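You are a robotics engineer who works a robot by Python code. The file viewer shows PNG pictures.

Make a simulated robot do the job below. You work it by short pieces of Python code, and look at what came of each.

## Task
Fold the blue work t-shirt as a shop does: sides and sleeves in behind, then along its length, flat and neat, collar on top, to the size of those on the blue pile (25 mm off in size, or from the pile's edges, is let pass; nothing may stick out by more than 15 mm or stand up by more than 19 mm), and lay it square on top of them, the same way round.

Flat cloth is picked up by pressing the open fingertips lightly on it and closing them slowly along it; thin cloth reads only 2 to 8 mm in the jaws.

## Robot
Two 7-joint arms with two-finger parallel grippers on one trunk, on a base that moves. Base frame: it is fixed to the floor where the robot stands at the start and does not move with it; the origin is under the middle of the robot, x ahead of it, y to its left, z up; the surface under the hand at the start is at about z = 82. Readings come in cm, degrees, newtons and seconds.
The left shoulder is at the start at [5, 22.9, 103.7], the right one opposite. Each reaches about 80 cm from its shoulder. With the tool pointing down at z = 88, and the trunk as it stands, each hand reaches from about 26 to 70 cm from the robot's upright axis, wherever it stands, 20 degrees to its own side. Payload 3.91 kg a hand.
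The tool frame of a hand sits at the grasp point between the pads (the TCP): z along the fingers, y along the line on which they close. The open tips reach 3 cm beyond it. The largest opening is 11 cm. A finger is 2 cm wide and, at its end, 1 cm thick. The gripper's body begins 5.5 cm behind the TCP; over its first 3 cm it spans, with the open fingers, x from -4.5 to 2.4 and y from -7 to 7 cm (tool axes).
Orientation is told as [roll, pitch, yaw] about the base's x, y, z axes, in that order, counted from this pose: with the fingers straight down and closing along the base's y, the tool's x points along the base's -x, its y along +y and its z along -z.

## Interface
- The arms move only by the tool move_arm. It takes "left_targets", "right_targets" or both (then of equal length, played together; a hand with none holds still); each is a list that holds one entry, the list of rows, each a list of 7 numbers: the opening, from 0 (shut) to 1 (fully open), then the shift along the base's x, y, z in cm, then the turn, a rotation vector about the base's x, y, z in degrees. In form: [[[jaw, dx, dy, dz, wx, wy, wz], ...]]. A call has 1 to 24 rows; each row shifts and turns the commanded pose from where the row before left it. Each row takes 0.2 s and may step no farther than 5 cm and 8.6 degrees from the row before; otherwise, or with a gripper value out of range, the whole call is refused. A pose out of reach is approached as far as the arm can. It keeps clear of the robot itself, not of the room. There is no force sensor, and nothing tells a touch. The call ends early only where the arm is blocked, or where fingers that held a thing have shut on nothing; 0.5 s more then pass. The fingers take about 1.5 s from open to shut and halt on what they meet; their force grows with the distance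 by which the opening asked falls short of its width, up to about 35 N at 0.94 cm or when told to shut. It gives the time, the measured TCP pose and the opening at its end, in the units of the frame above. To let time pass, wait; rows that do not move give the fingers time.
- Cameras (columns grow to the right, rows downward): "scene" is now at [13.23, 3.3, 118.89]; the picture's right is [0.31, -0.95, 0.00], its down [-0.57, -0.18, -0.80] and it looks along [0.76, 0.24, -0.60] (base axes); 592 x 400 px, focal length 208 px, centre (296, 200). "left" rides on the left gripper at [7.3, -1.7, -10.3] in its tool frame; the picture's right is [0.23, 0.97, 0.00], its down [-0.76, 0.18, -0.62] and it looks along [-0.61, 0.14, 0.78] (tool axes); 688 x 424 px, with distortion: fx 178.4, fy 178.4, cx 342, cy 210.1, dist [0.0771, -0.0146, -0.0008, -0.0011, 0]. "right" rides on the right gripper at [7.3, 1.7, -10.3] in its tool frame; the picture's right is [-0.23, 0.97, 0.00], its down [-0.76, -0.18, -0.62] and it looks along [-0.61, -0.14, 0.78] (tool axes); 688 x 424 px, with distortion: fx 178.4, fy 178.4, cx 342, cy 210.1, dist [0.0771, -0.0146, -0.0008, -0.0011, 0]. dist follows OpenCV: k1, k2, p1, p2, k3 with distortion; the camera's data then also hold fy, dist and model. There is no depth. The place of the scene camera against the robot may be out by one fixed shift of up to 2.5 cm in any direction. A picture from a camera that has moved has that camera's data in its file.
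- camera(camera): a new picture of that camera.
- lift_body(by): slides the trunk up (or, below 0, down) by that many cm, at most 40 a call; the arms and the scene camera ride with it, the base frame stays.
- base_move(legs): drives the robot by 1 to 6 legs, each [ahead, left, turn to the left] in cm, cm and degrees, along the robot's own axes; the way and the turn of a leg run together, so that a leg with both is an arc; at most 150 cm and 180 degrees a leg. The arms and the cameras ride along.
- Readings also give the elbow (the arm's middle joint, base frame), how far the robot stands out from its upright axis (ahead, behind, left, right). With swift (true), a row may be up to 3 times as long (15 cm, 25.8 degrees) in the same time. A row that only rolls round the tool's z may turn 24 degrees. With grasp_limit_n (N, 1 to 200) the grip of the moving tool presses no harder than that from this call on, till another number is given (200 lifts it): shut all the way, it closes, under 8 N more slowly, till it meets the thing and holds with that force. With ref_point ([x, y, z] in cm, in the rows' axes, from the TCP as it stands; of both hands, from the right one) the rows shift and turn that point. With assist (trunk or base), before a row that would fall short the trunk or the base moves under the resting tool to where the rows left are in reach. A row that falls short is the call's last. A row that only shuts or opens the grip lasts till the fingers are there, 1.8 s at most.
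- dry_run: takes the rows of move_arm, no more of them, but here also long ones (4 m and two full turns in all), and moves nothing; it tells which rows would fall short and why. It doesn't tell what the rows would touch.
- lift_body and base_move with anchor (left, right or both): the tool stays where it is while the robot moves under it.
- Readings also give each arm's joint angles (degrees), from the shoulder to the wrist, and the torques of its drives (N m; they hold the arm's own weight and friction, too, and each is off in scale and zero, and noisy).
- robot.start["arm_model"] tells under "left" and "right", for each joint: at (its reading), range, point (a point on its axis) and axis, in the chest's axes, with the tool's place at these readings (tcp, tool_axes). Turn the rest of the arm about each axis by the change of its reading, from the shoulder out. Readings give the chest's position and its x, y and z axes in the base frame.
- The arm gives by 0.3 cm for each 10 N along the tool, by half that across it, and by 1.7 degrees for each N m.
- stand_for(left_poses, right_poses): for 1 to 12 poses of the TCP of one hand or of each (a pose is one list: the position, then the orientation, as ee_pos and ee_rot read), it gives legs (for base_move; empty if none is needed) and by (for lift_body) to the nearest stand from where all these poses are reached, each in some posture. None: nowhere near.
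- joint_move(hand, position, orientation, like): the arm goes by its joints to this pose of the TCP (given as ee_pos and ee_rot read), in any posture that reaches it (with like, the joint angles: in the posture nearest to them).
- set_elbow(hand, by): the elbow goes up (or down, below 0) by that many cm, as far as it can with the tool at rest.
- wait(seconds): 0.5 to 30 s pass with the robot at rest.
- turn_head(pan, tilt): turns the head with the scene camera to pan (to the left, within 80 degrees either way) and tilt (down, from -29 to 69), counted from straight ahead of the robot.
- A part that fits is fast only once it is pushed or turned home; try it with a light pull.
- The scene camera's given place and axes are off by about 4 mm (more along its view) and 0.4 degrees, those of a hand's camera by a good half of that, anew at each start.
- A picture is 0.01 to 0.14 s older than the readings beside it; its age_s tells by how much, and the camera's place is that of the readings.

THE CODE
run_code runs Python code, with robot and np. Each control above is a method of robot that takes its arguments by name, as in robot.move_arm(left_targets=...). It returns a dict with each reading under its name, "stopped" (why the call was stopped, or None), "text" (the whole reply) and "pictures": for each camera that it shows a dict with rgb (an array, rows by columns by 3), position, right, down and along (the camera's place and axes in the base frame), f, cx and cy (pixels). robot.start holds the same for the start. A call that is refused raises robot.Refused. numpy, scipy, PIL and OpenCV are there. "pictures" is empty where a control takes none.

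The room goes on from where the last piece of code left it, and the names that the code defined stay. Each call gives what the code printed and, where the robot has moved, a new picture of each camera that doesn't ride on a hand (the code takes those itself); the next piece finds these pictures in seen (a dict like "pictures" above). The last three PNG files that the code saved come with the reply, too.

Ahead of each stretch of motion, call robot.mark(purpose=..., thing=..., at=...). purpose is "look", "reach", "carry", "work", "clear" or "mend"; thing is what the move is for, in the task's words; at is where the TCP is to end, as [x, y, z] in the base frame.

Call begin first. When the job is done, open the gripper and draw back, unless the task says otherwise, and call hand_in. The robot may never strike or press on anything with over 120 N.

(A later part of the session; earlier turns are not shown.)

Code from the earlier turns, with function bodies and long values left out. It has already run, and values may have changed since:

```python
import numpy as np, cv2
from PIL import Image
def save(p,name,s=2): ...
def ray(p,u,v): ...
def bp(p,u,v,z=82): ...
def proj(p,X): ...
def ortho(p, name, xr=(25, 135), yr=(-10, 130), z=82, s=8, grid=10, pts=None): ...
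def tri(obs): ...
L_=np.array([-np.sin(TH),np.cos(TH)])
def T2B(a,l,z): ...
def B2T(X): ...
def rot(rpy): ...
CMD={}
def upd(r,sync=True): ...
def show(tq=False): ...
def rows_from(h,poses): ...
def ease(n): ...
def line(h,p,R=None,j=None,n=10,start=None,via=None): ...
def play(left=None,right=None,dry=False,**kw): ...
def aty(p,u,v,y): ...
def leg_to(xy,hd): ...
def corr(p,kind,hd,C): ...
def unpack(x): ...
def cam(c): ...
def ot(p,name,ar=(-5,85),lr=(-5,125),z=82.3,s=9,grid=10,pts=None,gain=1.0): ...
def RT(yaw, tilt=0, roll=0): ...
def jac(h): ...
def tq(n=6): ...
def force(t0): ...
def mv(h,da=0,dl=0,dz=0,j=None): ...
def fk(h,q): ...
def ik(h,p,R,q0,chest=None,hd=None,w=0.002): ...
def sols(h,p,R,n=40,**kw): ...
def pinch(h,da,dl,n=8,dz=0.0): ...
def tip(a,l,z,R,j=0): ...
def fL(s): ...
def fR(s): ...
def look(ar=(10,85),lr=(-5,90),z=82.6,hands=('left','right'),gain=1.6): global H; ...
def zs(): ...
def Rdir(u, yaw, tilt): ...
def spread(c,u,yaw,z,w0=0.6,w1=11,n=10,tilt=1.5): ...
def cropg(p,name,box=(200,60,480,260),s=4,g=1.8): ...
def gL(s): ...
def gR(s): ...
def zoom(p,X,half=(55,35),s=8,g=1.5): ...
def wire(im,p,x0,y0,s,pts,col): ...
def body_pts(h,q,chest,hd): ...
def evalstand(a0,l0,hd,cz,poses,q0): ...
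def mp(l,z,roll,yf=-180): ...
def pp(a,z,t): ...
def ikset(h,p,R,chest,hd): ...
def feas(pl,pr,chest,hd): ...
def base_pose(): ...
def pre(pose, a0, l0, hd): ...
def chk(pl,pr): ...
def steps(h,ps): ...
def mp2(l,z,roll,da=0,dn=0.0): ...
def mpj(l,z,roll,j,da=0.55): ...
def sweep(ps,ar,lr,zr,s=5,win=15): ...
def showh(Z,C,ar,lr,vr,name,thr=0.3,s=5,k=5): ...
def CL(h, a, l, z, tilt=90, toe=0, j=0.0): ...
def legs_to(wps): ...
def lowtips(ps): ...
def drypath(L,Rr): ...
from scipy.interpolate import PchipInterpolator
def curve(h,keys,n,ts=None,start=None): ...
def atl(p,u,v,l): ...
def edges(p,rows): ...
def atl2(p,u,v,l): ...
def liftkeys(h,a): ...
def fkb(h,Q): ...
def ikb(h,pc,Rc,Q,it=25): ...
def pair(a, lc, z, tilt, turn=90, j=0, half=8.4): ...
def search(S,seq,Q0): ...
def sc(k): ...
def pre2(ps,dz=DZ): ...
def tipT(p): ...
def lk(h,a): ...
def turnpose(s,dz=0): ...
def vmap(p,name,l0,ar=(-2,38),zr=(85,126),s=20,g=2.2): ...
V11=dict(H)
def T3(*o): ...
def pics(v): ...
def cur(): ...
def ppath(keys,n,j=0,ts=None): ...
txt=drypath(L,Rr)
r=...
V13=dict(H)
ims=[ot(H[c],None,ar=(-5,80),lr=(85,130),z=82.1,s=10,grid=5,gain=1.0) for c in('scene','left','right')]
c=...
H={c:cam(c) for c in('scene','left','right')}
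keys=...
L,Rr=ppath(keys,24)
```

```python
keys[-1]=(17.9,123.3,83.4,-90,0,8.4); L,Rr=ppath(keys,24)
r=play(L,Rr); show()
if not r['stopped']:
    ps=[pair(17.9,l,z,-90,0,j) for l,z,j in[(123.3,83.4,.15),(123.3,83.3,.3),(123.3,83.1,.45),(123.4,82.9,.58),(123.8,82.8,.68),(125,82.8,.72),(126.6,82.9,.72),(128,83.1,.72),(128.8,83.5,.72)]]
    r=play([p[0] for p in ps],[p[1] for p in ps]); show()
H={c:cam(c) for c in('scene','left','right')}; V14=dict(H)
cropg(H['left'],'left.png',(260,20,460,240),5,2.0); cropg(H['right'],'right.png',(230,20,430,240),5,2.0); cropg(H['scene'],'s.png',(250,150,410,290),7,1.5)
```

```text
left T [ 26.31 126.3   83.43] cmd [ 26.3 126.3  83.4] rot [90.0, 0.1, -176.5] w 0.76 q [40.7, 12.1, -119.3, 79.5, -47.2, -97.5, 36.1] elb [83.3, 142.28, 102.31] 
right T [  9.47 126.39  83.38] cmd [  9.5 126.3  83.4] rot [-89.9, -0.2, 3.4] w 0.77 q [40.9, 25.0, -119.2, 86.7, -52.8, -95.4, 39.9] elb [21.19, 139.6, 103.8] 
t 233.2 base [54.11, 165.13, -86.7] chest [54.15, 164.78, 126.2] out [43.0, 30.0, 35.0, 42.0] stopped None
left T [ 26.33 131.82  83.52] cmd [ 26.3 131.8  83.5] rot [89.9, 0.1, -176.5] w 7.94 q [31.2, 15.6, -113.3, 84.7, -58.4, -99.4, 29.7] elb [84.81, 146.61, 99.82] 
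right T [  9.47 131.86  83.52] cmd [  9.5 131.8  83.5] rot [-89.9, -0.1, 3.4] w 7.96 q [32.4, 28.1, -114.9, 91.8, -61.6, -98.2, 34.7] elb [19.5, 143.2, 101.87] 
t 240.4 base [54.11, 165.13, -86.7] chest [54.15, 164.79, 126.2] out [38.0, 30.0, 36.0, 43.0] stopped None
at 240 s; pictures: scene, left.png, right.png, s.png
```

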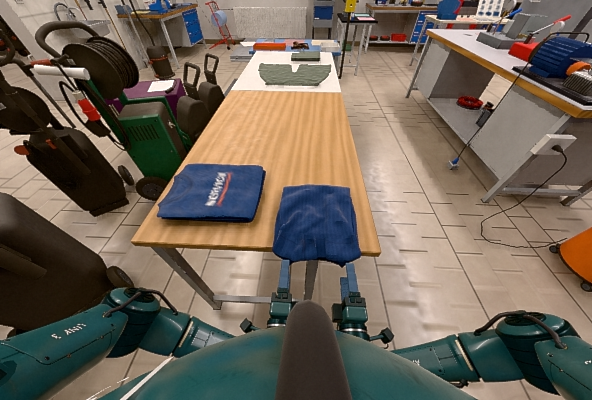

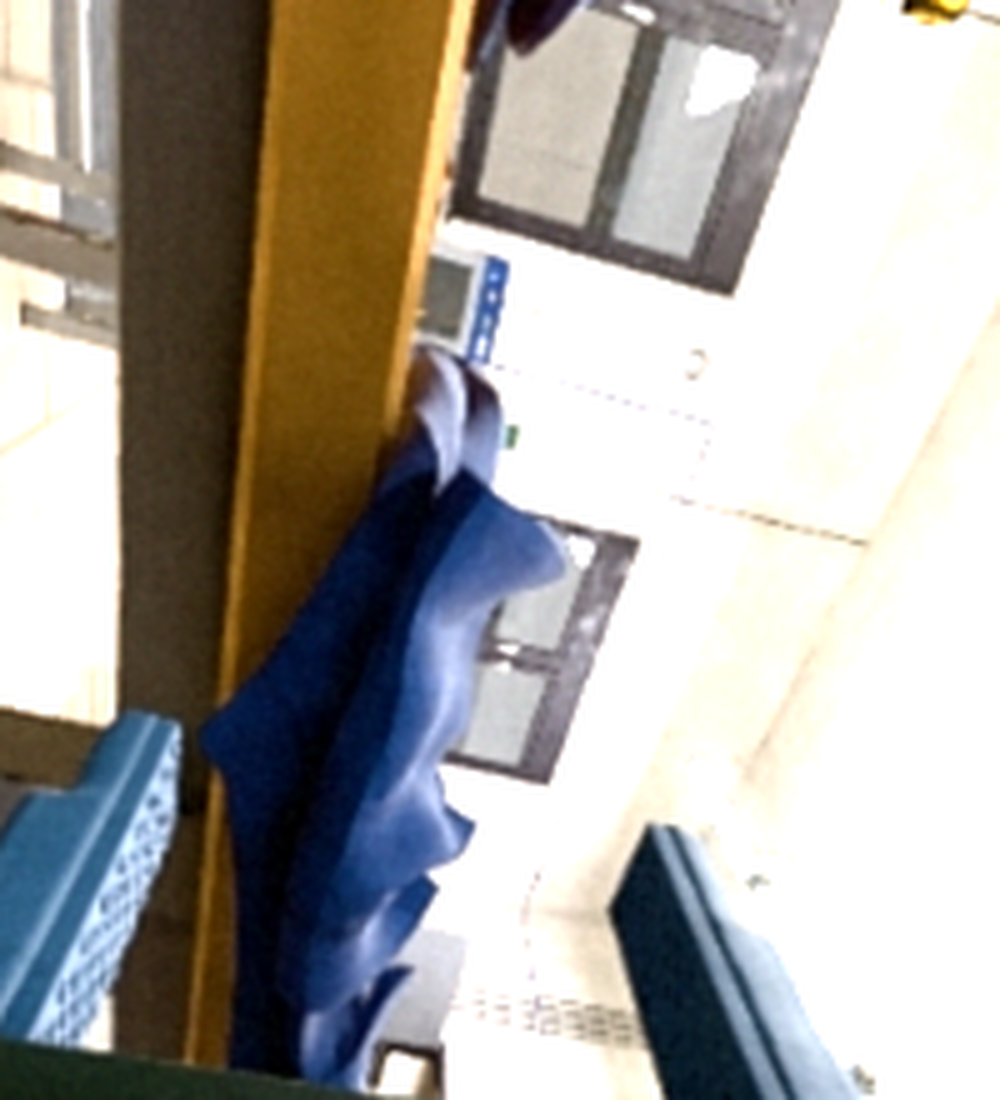

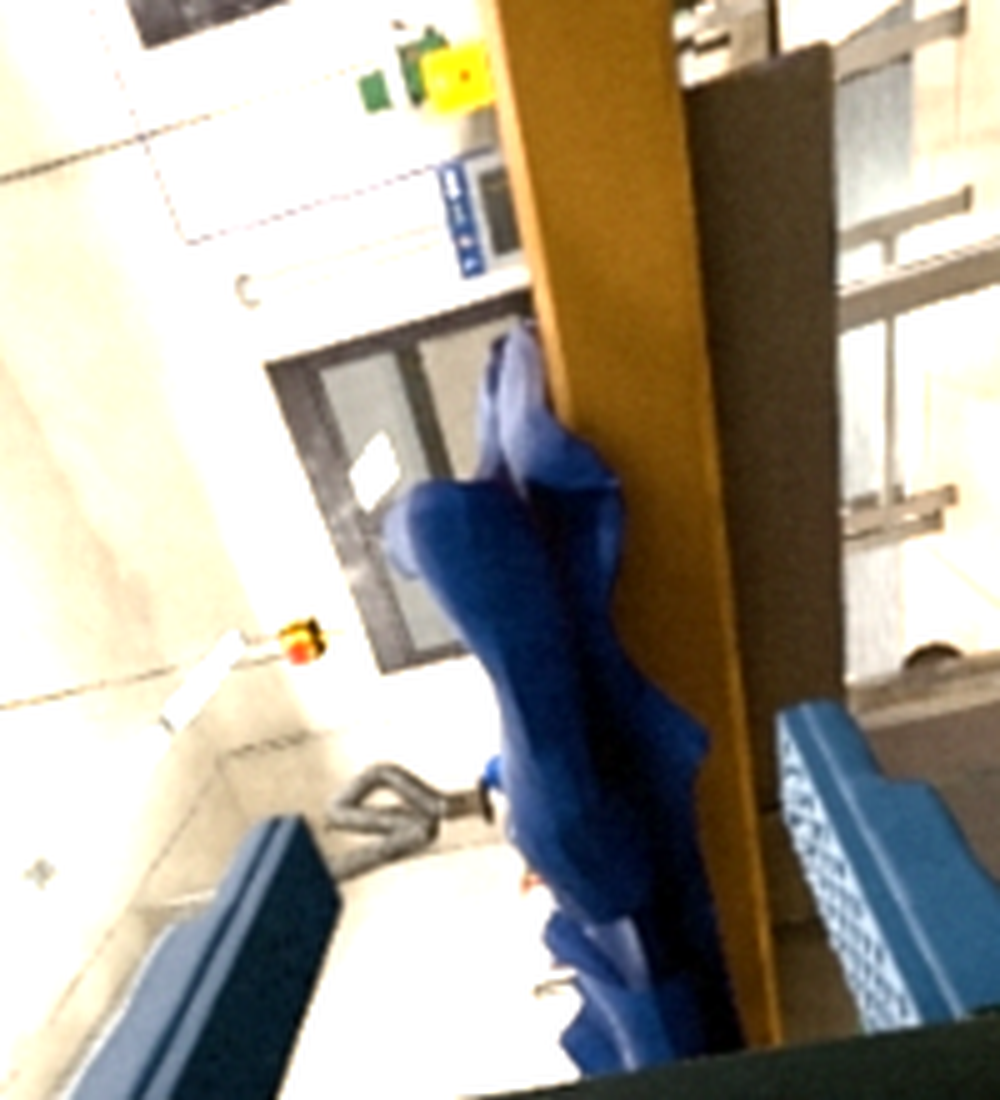

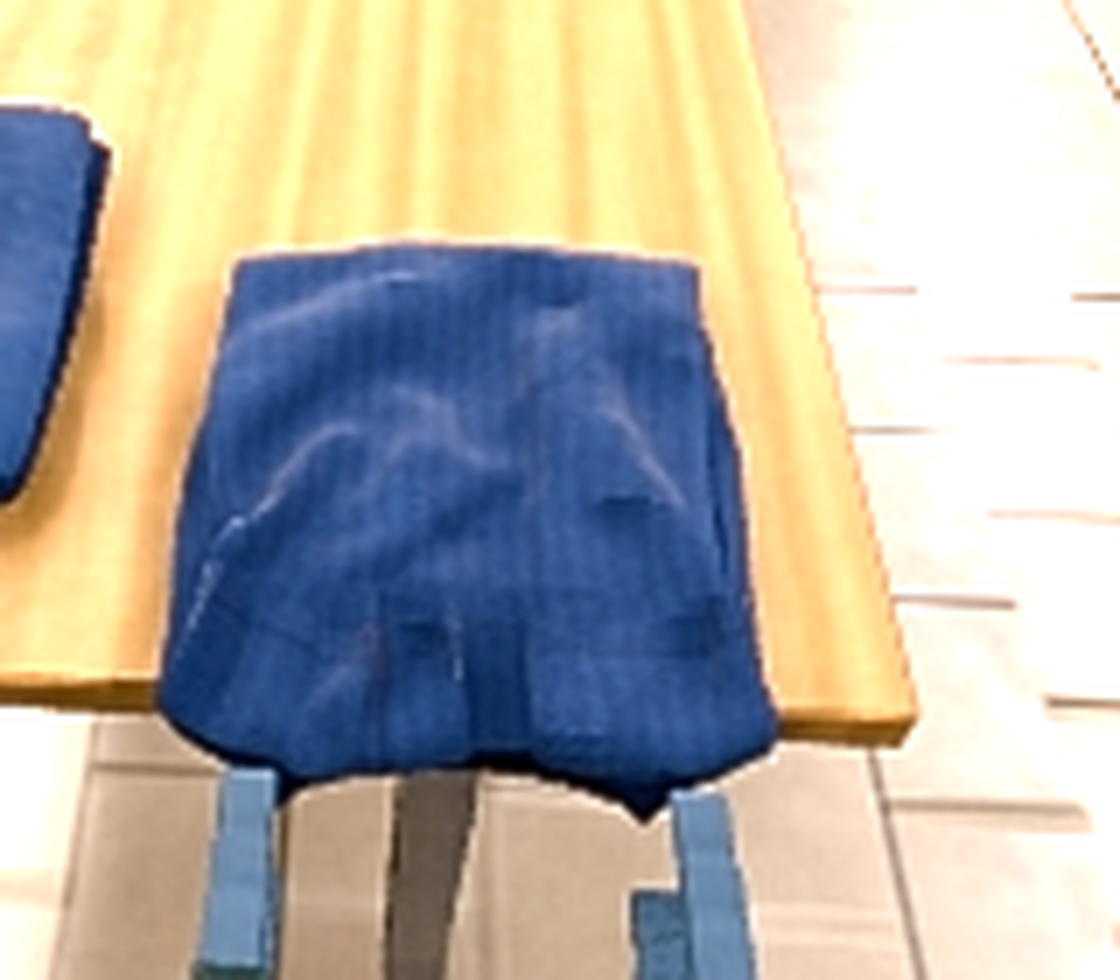

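```python
robot.mark(purpose='mend',thing='hem of the blue work t-shirt',at=[float(x) for x in CL('left',28,120,84.8,0)[0]])
L,Rr=ppath([(17.9,128.6,89,-66,0,8.7),(17.9,125.5,94,-34,0,9.4),(17.9,120.5,95,0,0,10)],16,j=.72)
print(steps('left',L),drypath(L,Rr))
r=play(L,Rr); show()
H={c:cam(c) for c in('scene','left','right')}; V15=dict(H)
for h in('left','right'): cropg(H[h],h+'.png',(150,0,550,260),3,1.8)
ims=[ot(H[c],None,ar=(-2,38),lr=(90,132),z=84.5,s=12,grid=5,gain=1.7) for c in('scene','left','right')]
Image.fromarray(np.hstack(ims)).save('a.png')
```

```text
(np.float64(1.98), np.float64(7.79)) every row is in reach
left T [ 27.94 120.47  97.99] cmd [ 27.9 120.5  98. ] rot [-0.1, -0.1, -176.6] w 7.94 q [57.5, 18.3, -62.8, 90.6, 58.6, -103.9, -29.2] elb [86.89, 135.91, 110.8] 
right T [  7.89 120.55  98.01] cmd [  7.9 120.5  98. ] rot [0.2, -0.1, 3.5] w 7.96 q [68.1, 34.8, -77.4, 97.1, 72.4, -91.8, -30.1] elb [17.01, 132.72, 116.7] 
t 244.0 base [54.11, 165.13, -86.7] chest [54.14, 164.8, 126.18] out [52.0, 30.0, 38.0, 46.0] stopped None
at 244 s; pictures: scene, left.png, right.png, a.png
```

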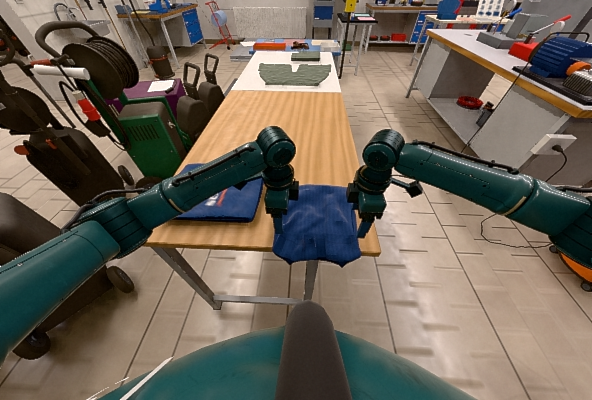

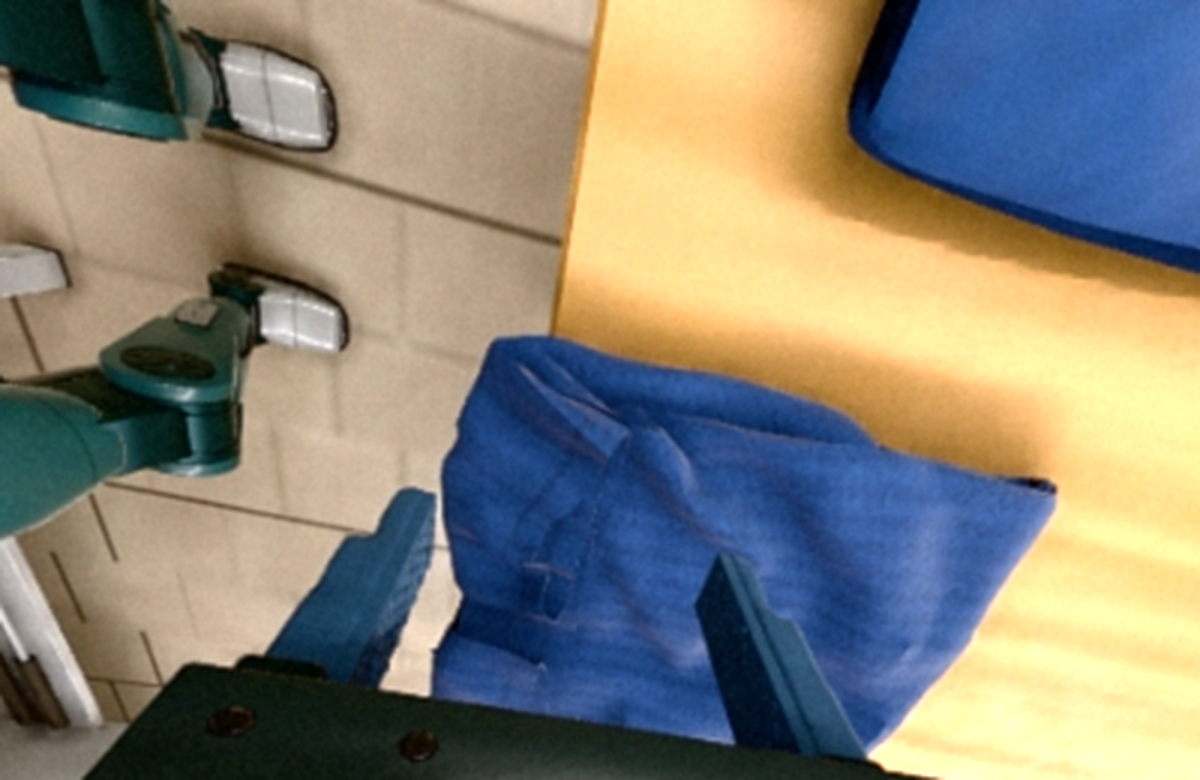

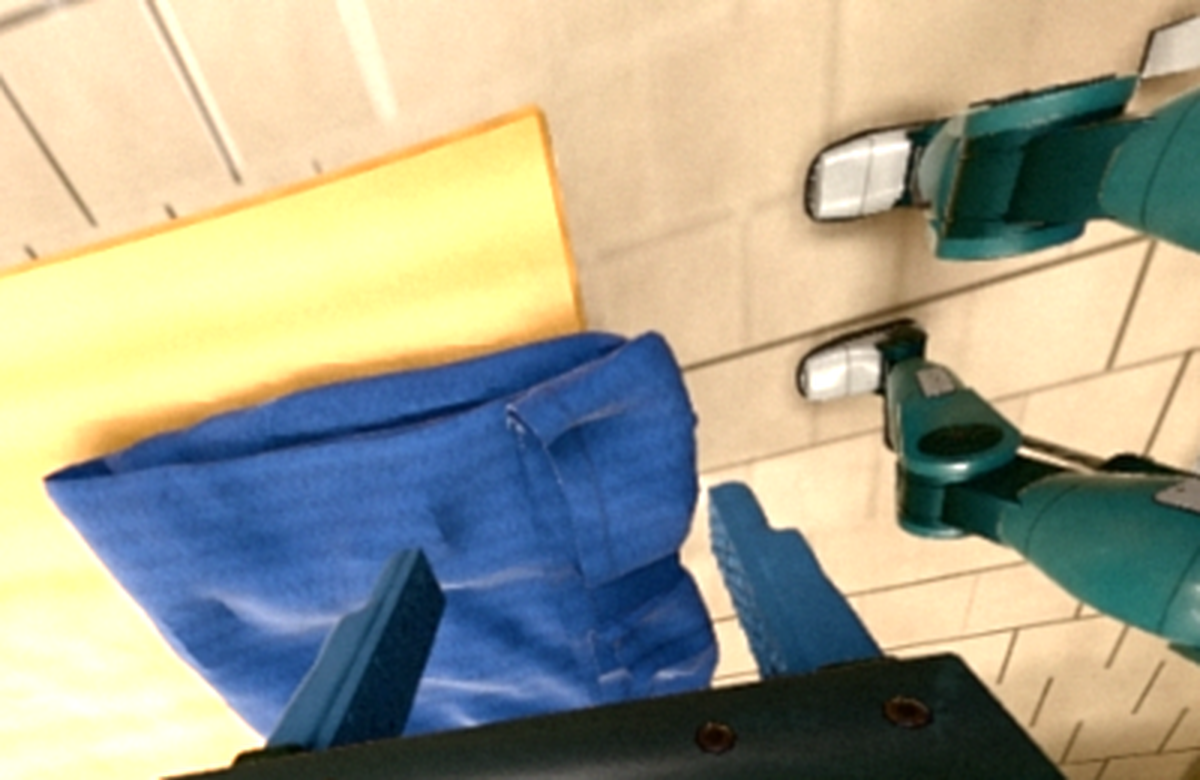

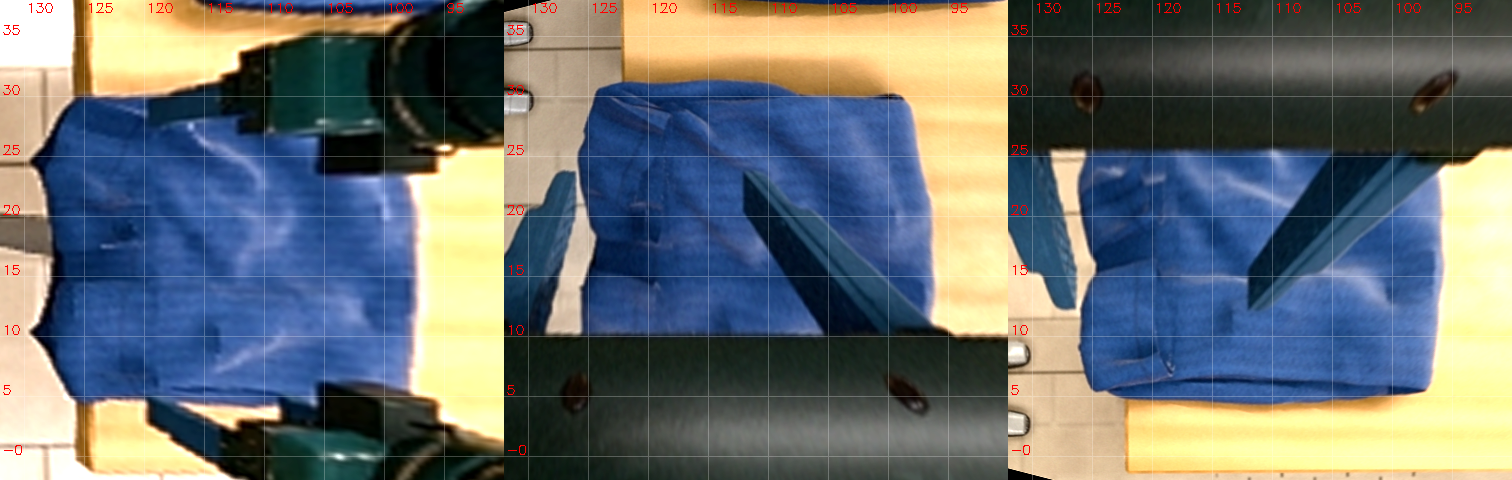

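```python
L,Rr=ppath([(17.4,120,89.5,0,0,9.3)],5,j=.6)
r=play(L,Rr); show()
H={c:cam(c) for c in('scene','left','right')}; V16=dict(H)
def enh(p,name,box,s=6,lo=1,hi=99.5):
    im=p['rgb'].astype(np.float32)[box[1]:box[3],box[0]:box[2]]; b=im[...,2]>im[...,0]*1.15; g=im.mean(2); a0,a1=np.percentile(g[b],[lo,hi])
    g=np.clip((g-a0)/(a1-a0),0,1)**0.8*255; o=np.where(b[...,None],g[...,None]*np.array([.8,.88,1]),im*.8).astype(np.uint8)
    Image.fromarray(o).resize((o.shape[1]*s,o.shape[0]*s),Image.LANCZOS).save(name)
enh(H['left'],'left.png',(270,90,450,240),7); enh(H['right'],'right.png',(240,90,420,240),7)
Zl,Cl=sweep([V15['left'],H['left'],V13['scene'] if 0 else V14['scene']][:2],(16,33),(108,128),(81.5,88)); Zr,Cr=sweep([V15['right'],H['right']],(2,19),(108,128),(81.5,88))
showh(Zl,Cl,(16,33),(108,128),(82,87),'h1.png',k=8); showh(Zr,Cr,(2,19),(108,128),(82,87),'h2.png',k=8)
Image.fromarray(np.hstack([np.array(Image.open(n)) for n in('h1.png','h2.png')])).save('h.png')
enh(H['left'],'left.png',(270,90,450,240),7); enh(H['right'],'right.png',(240,90,420,240),7)
```

```text
left T [ 26.7  120.01  92.52] cmd [ 26.7 120.   92.5] rot [-0.2, -0.1, -176.6] w 6.64 q [54.0, 15.7, -66.0, 83.9, 54.3, -97.1, -31.6] elb [85.5, 136.59, 109.01] 
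right T [  8.1  120.09  92.49] cmd [  8.1 120.   92.5] rot [0.1, -0.1, 3.5] w 6.55 q [63.4, 32.8, -79.8, 91.8, 67.8, -86.0, -32.3] elb [18.0, 133.08, 114.33] 
t 245.3 base [54.11, 165.13, -86.7] chest [54.15, 164.79, 126.18] out [52.0, 30.0, 36.0, 45.0] stopped None
at 245 s; pictures: scene, h.png, left.png, right.png
```

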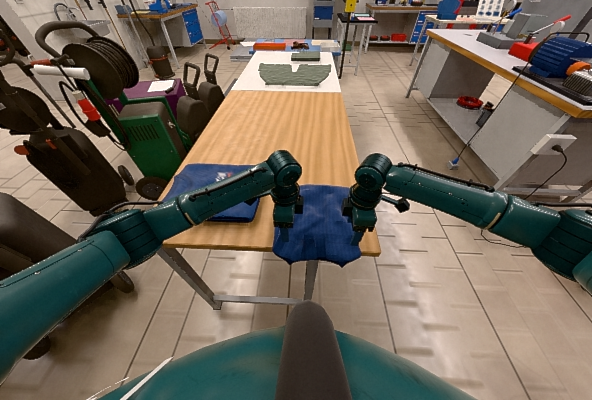

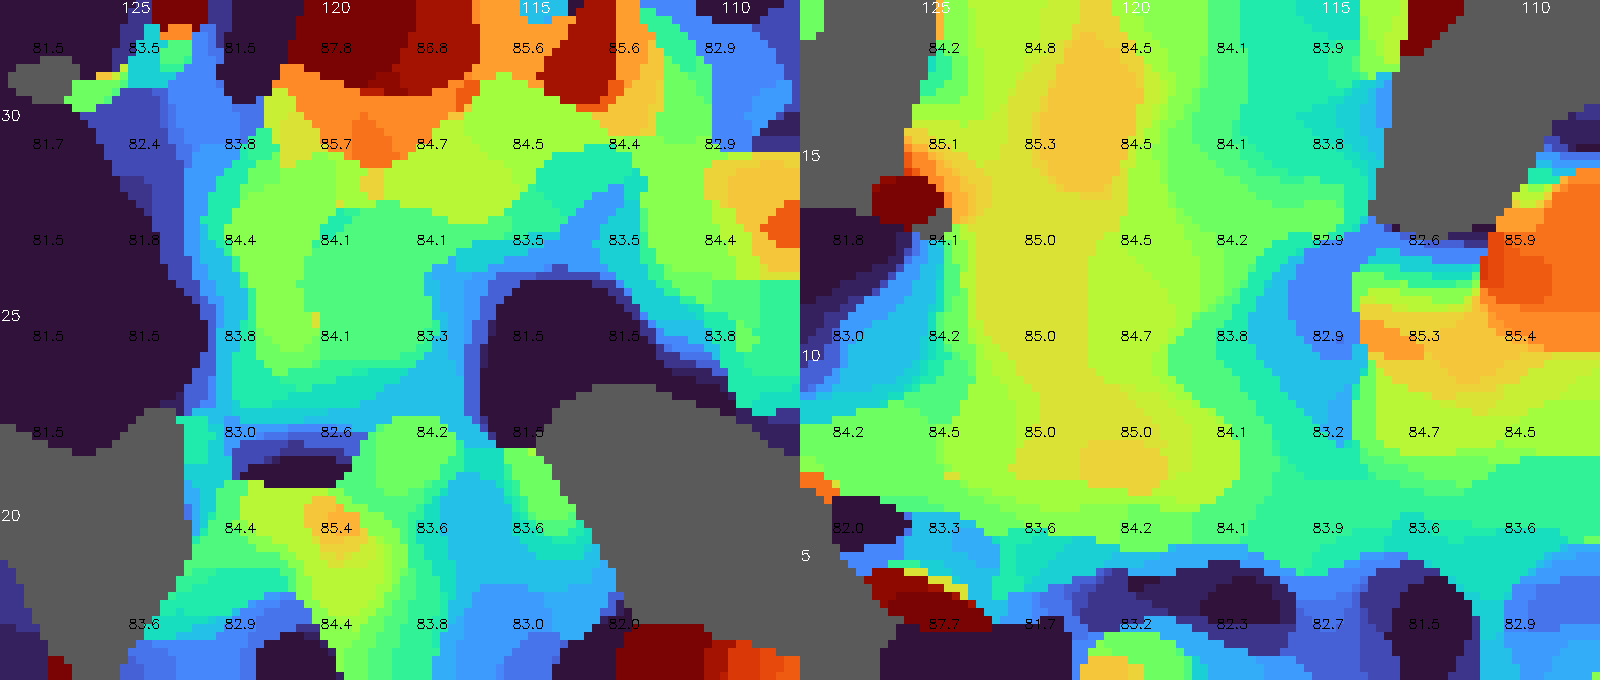

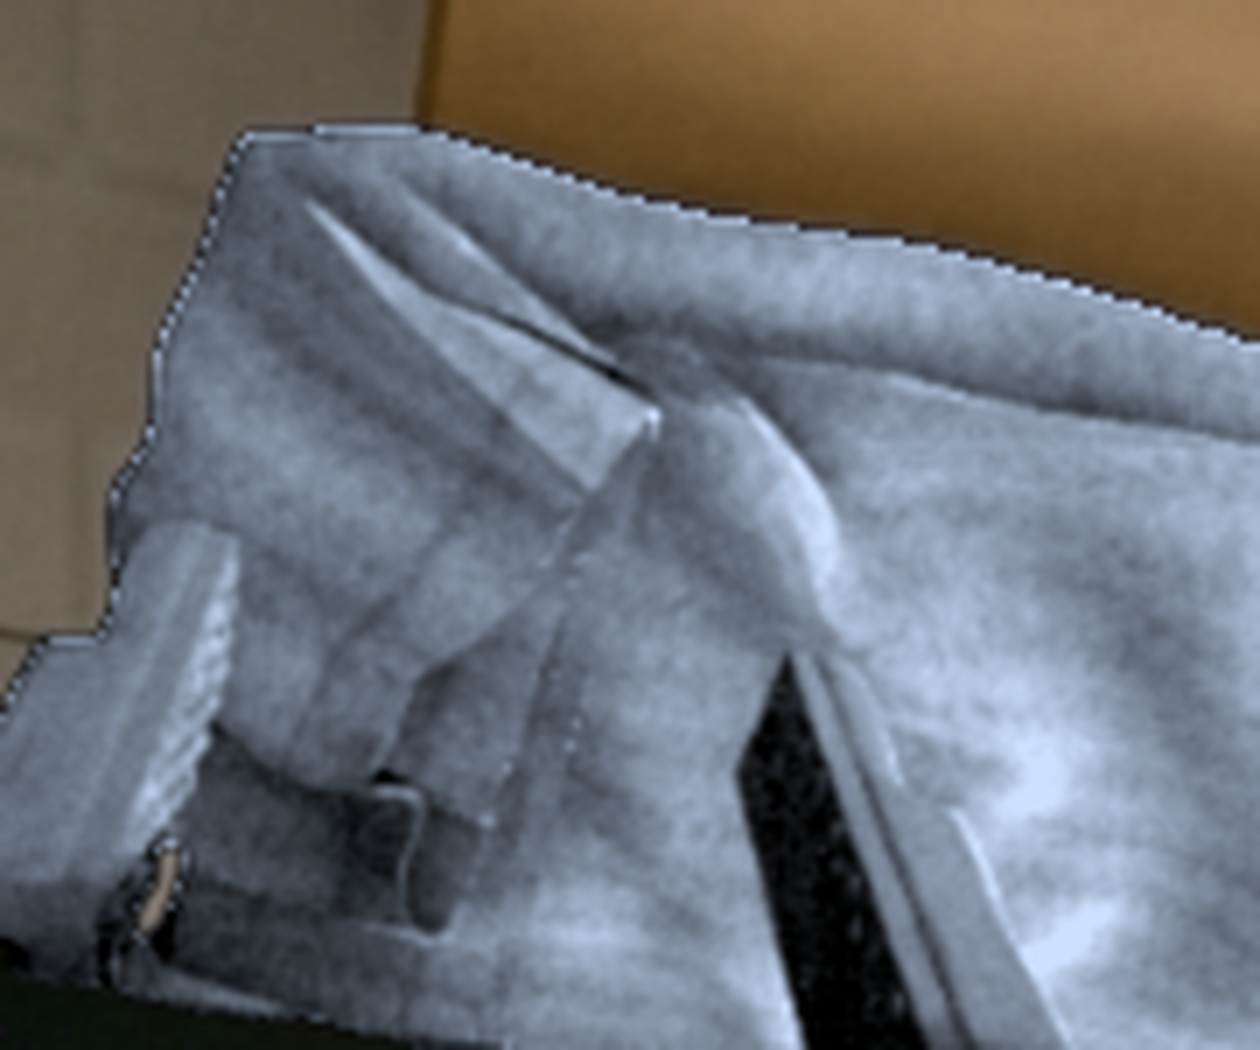

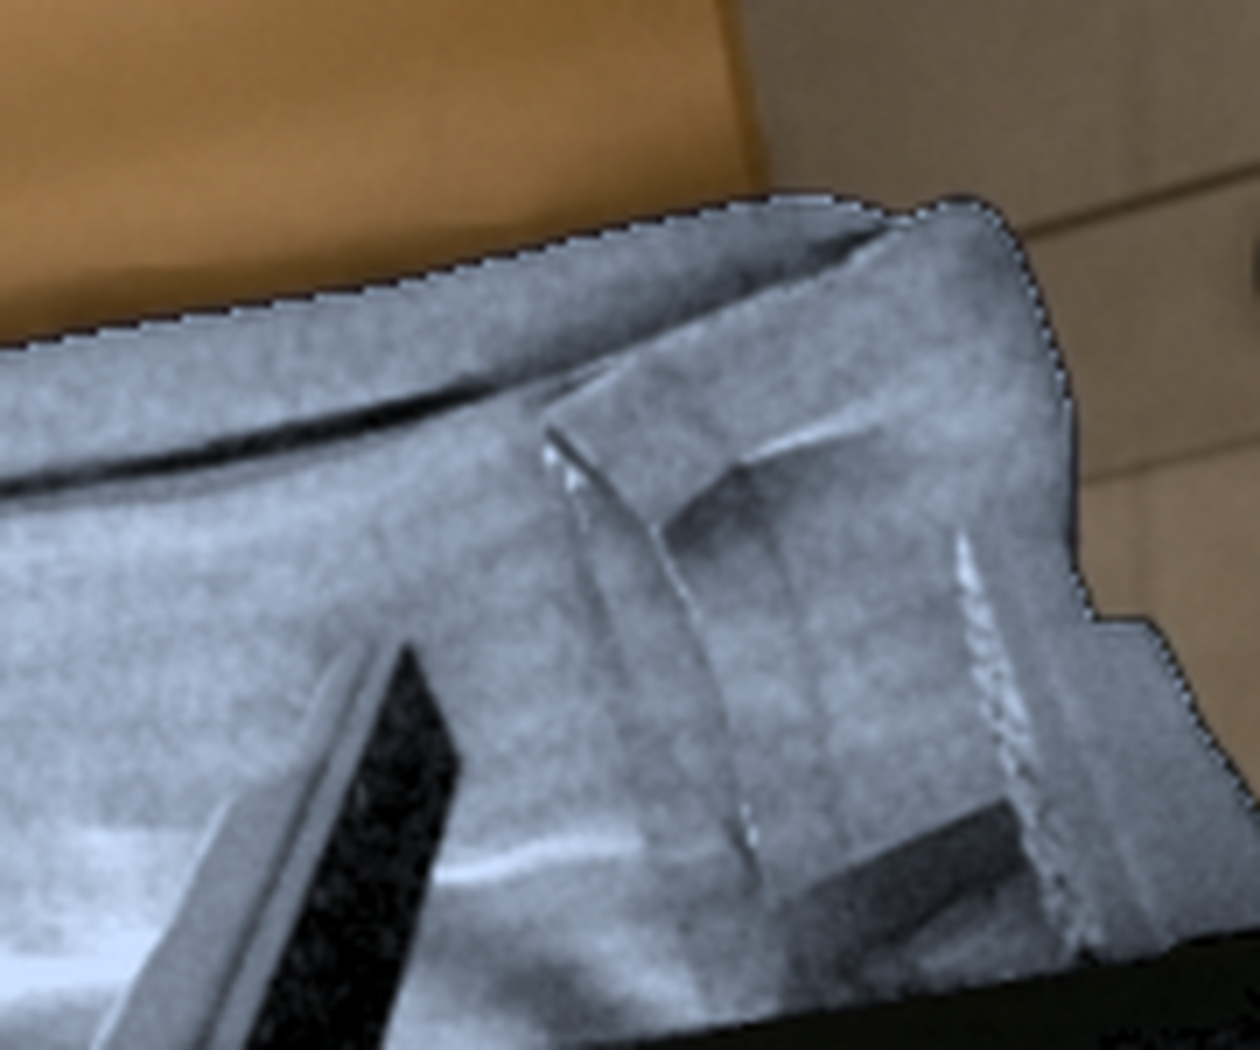

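```python
def onl(p,u,v,l):
    d=ray(p,u,v); o=np.array(p['position']); t=(l-B2T(o)[1])/(d[:2]@L_); return B2T(o+t*d)
for (u,v) in((565,555),(540,518),(468,470),(490,610),(440,775),(472,822),(435,880),(500,410)):
    print('L',(u,v),[onl(V14['left'],260+u/5,20+v/5,l).round(1)[[0,2]].tolist() for l in(112,116,119,122,125)])
for (u,v) in((385,530),(415,485),(490,480),(415,580),(500,700),(482,770),(480,420)):
    print('R',(u,v),[onl(V14['right'],230+u/5,20+v/5,l).round(1)[[0,2]].tolist() for l in(112,116,119,122,125)])
print('table top edge',onl(V14['left'],260+425/5,20+300/5,121.8).round(2),onl(V14['right'],230+520/5,20+200/5,121.6).round(2))
for n,(u,v) in dict(corner=(655,415),flap1=(585,495),flap2=(420,680),body=(560,620),ridge0=(740,400),ridge1=(830,540),pleatc=(245,135),backside=(900,375)).items():
    print('L',n,[B2T(bp(H['left'],270+u/7,90+v/7,z)).round(1)[:2].tolist() for z in(84,85,86)])
for n,(u,v) in dict(corner=(550,425),body0=(550,452),flap1=(655,530),flap2=(740,810),body=(620,680),pleatc=(985,205),backside=(250,480)).items():
    print('R',n,[B2T(bp(H['right'],240+u/7,90+v/7,z)).round(1)[:2].tolist() for z in(84,85,86)])
enh(V15['left'],'left.png',(290,95,410,195),10); enh(V15['right'],'right.png',(275,95,395,195),10)
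```

```text
L (565, 555) [[27.3, 88.4], [28.2, 87.5], [28.9, 86.8], [29.5, 86.2], [30.2, 85.5]]
L (540, 518) [[28.2, 87.3], [28.9, 86.6], [29.5, 86.0], [30.1, 85.5], [30.7, 84.9]]
L (468, 470) [[28.9, 84.8], [29.6, 84.4], [30.1, 84.1], [30.6, 83.8], [31.1, 83.5]]
L (490, 610) [[25.2, 86.5], [26.4, 85.9], [27.3, 85.4], [28.1, 85.0], [29.0, 84.5]]
L (440, 775) [[19.2, 86.4], [21.2, 85.8], [22.6, 85.3], [24.1, 84.9], [25.6, 84.4]]
L (472, 822) [[17.5, 88.1], [19.7, 87.2], [21.4, 86.6], [23.0, 86.0], [24.6, 85.4]]
L (435, 880) [[14.6, 87.3], [17.2, 86.6], [19.1, 86.0], [21.1, 85.5], [23.0, 84.9]]
L (500, 410) [[30.5, 85.3], [31.0, 84.8], [31.3, 84.5], [31.7, 84.1], [32.0, 83.8]]
R (385, 530) [[8.1, 88.2], [7.3, 87.2], [6.7, 86.5], [6.2, 85.8], [5.6, 85.1]]
R (415, 485) [[7.1, 86.9], [6.5, 86.1], [6.0, 85.5], [5.5, 84.9], [5.0, 84.3]]
R (490, 480) [[7.5, 84.6], [6.8, 84.1], [6.3, 83.8], [5.8, 83.4], [5.3, 83.0]]
R (415, 580) [[9.7, 87.8], [8.7, 86.9], [8.0, 86.2], [7.2, 85.5], [6.5, 84.8]]
R (500, 700) [[14.1, 86.2], [12.5, 85.5], [11.4, 85.0], [10.2, 84.5], [9.0, 83.9]]
R (482, 770) [[16.5, 87.6], [14.7, 86.7], [13.2, 86.1], [11.8, 85.4], [10.4, 84.7]]
R (480, 420) [[6.0, 84.5], [5.5, 84.0], [5.1, 83.6], [4.8, 83.3], [4.4, 82.9]]
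table top edge [ 32.92 121.8   82.39] [  1.94 121.6   81.72]
L corner [[28.3, 118.0], [28.6, 118.2], [29.0, 118.4]]
L flap1 [[26.9, 118.7], [27.3, 118.8], [27.7, 119.0]]
L flap2 [[23.1, 120.6], [23.7, 120.6], [24.3, 120.7]]
L body [[24.7, 118.5], [25.2, 118.7], [25.8, 118.8]]
L ridge0 [[28.8, 116.8], [29.1, 117.1], [29.4, 117.3]]
L ridge1 [[27.0, 114.7], [27.4, 115.1], [27.8, 115.4]]
L pleatc [[30.5, 124.2], [30.7, 124.1], [30.9, 123.9]]
L backside [[29.6, 114.7], [29.9, 115.1], [30.1, 115.4]]
R corner [[7.1, 118.4], [6.8, 118.6], [6.4, 118.8]]
R body0 [[7.5, 118.2], [7.1, 118.5], [6.8, 118.7]]
R flap1 [[9.1, 119.5], [8.6, 119.6], [8.2, 119.8]]
R flap2 [[14.9, 119.6], [14.1, 119.8], [13.4, 119.9]]
R body [[11.6, 118.2], [11.1, 118.4], [10.5, 118.6]]
R pleatc [[5.6, 125.0], [5.4, 124.9], [5.1, 124.8]]
R backside [[6.9, 113.6], [6.6, 114.0], [6.3, 114.5]]
at 245 s; pictures: left.png, right.png
```

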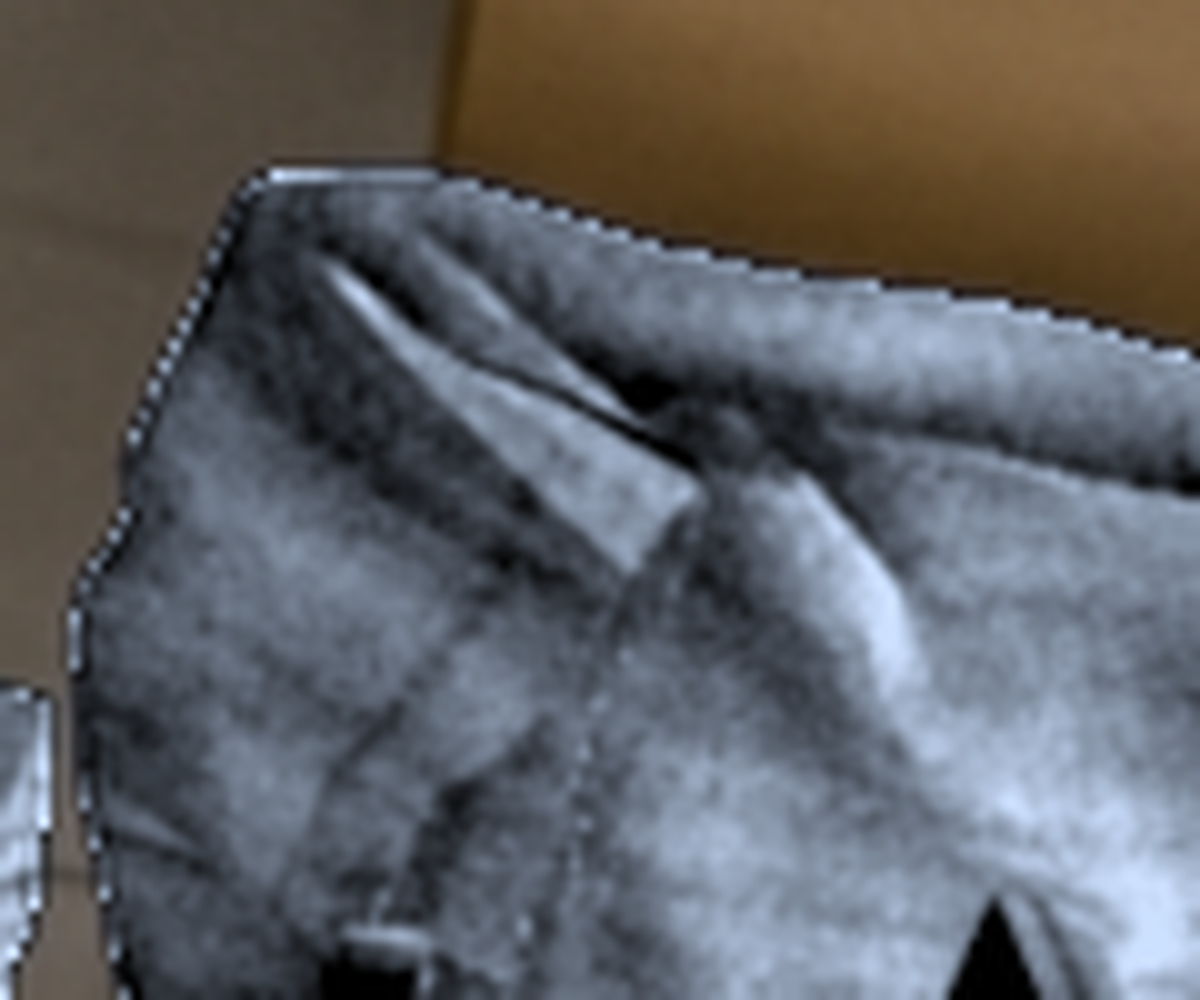

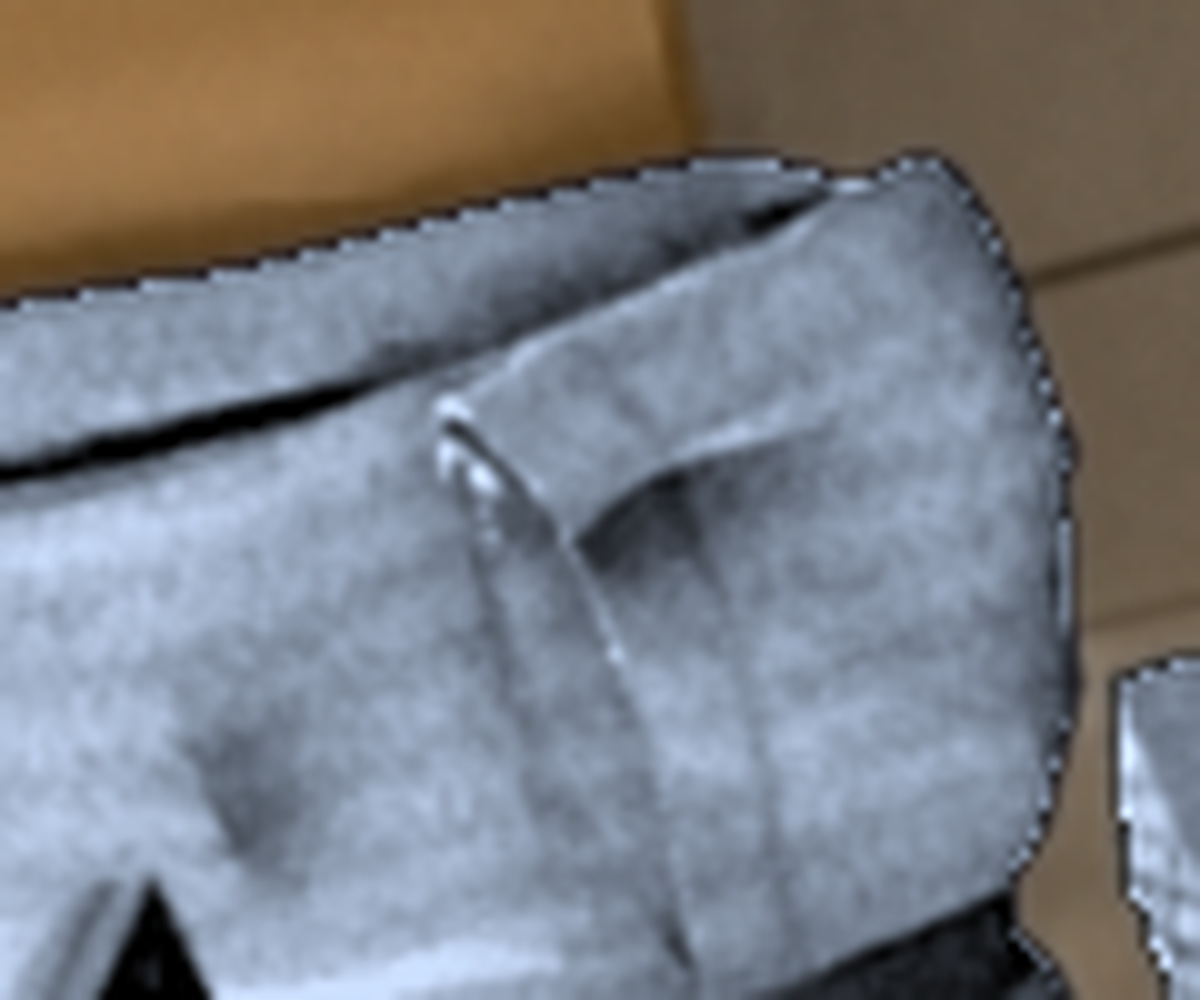

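```python
j0=.365
gl=dict(left=(28.2,119.55,84.85),right=(7.2,119.8,84.45)); P={}
for h,(a,l,z) in gl.items():
    P[h]=curve(h,[CL(h,a,l,z+2.2,0,0,j0),CL(h,a,l,z,0,0,j0)],7)+[CL(h,a,l,z,0,0,j0)]
T0=tq(); r=play(P['left'],P['right']); show(); print(force(T0))
H={c:cam(c) for c in('scene','left','right')}
enh(H['left'],'left.png',(280,110,430,240),8); enh(H['right'],'right.png',(260,110,410,240),8)
```

```text
left T [ 28.31 119.49  87.85] cmd [ 28.2  119.55  87.85] rot [-0.2, -0.1, -176.5] w 4.0 q [50.8, 16.6, -67.5, 79.1, 51.9, -90.7, -35.4] elb [85.91, 137.8, 107.71] 
right T [  7.2  119.87  87.44] cmd [  7.2  119.8   87.45] rot [0.2, 0.0, 3.6] w 4.05 q [59.9, 32.0, -82.8, 86.1, 65.3, -79.4, -35.3] elb [18.4, 133.8, 112.8] 
t 247.6 base [54.11, 165.13, -86.7] chest [54.15, 164.79, 126.27] out [53.0, 30.0, 37.0, 44.0] stopped None
{'left': array([-0. ,  0.1, -1. ]), 'right': array([ 1.3,  0. , -2.1])}
at 248 s; pictures: scene, left.png, right.png
```

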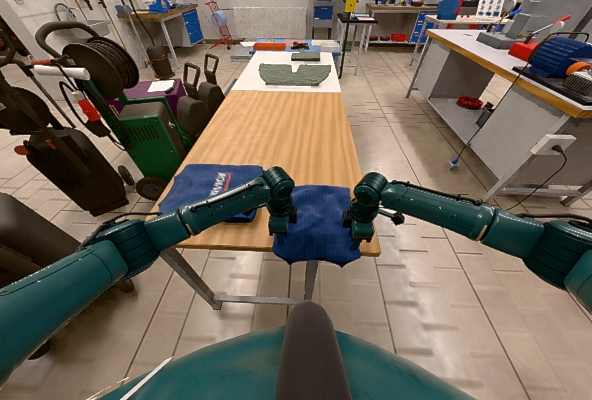

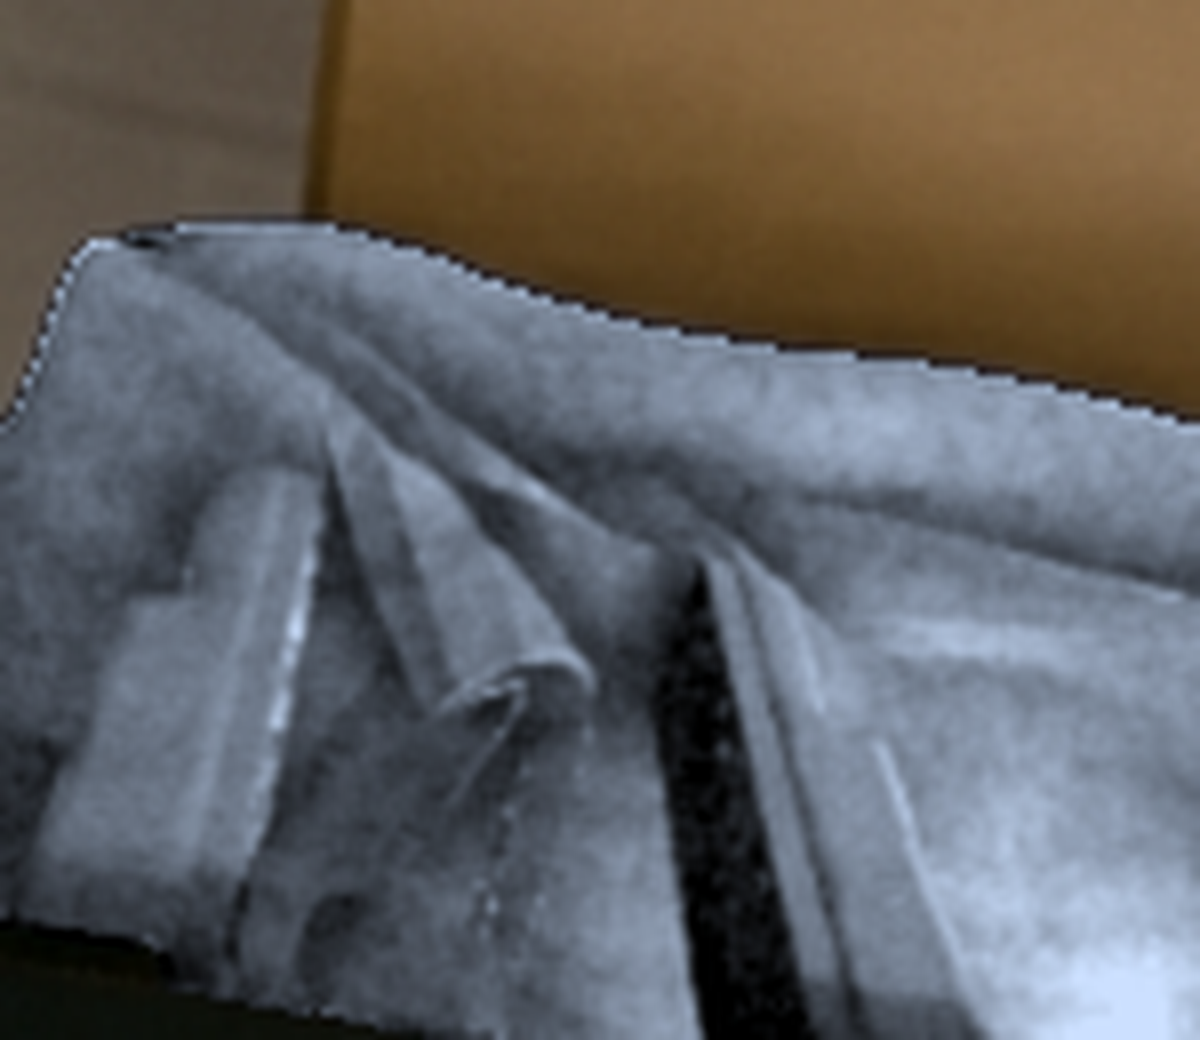

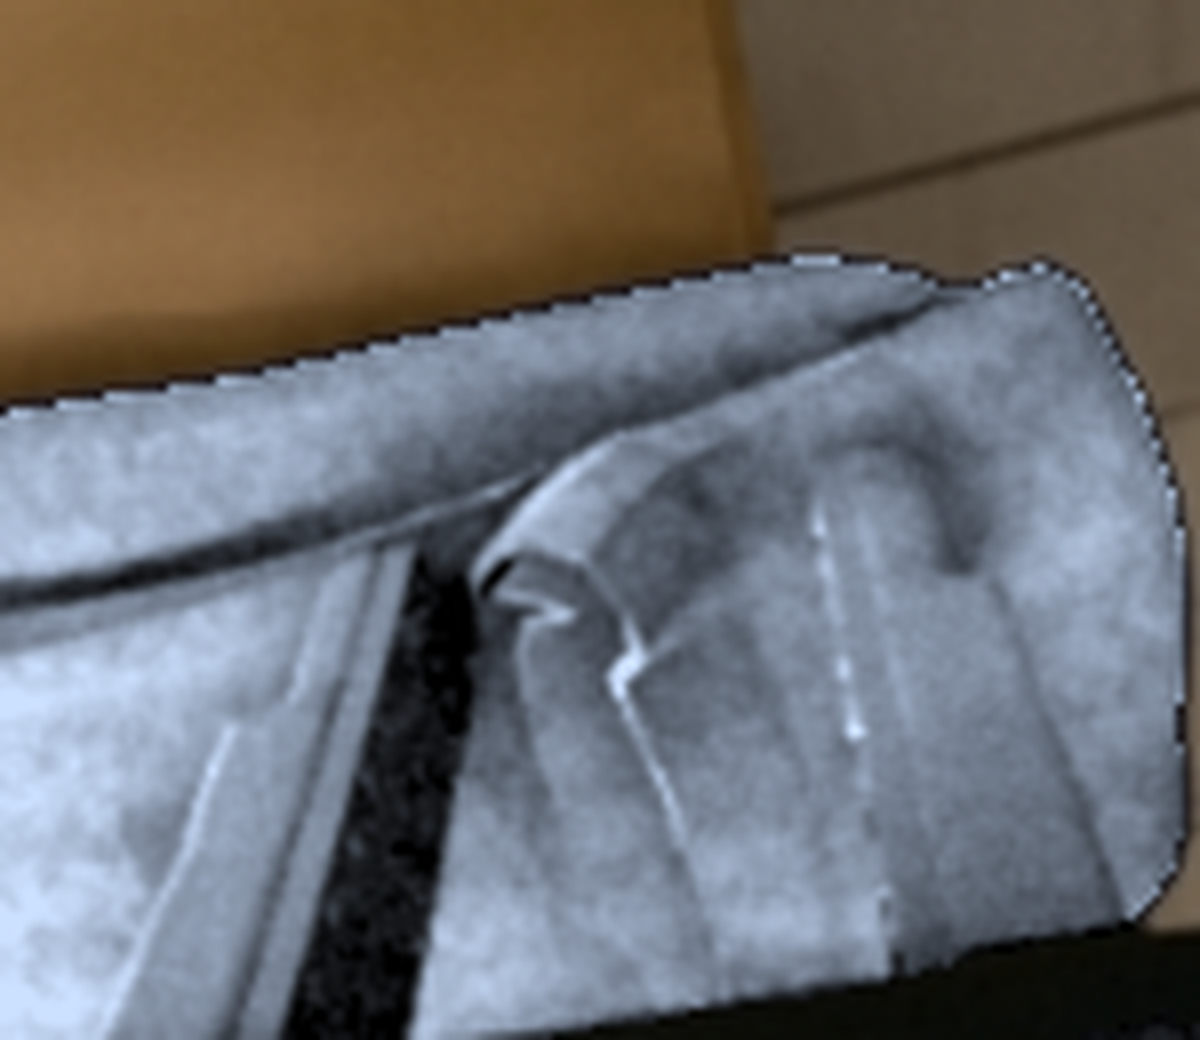

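```python
for n,(u,v) in dict(c=(590,680),top=(530,652),flap=(440,712),body=(510,810)).items(): print('L',n,[B2T(bp(H['left'],280+u/8,110+v/8,z)).round(1)[:2].tolist() for z in(85,86,87)])
print('L finger',[B2T(bp(H['left'],280+u/8,110+v/8,84.85)).round(1)[:2].tolist() for u,v in((705,555),(655,690),(322,480))])
for n,(u,v) in dict(c=(475,590),top=(540,555),flap=(620,680),body=(520,650)).items(): print('R',n,[B2T(bp(H['right'],260+u/8,110+v/8,z)).round(1)[:2].tolist() for z in(85,86,87)])
print('R finger',[B2T(bp(H['right'],260+u/8,110+v/8,84.45)).round(1)[:2].tolist() for u,v in((415,545),(815,470))])
```

```text
L c [[27.8, 118.2], [28.4, 118.5], [29.0, 118.7]]
L top [[28.0, 119.0], [28.6, 119.1], [29.2, 119.3]]
L flap [[27.0, 119.7], [27.7, 119.9], [28.4, 120.0]]
L body [[25.8, 118.7], [26.6, 118.9], [27.4, 119.1]]
L finger [[29.4, 117.5], [27.7, 117.5], [29.4, 121.4]]
R c [[6.8, 118.7], [6.3, 118.9], [5.7, 119.2]]
R top [[6.6, 119.4], [6.1, 119.7], [5.5, 119.9]]
R flap [[8.2, 119.8], [7.6, 120.0], [6.9, 120.2]]
R body [[7.6, 118.9], [7.0, 119.2], [6.4, 119.4]]
R finger [[6.4, 118.1], [6.5, 122.3]]
at 248 s; pictures: none, as the robot has not moved
```

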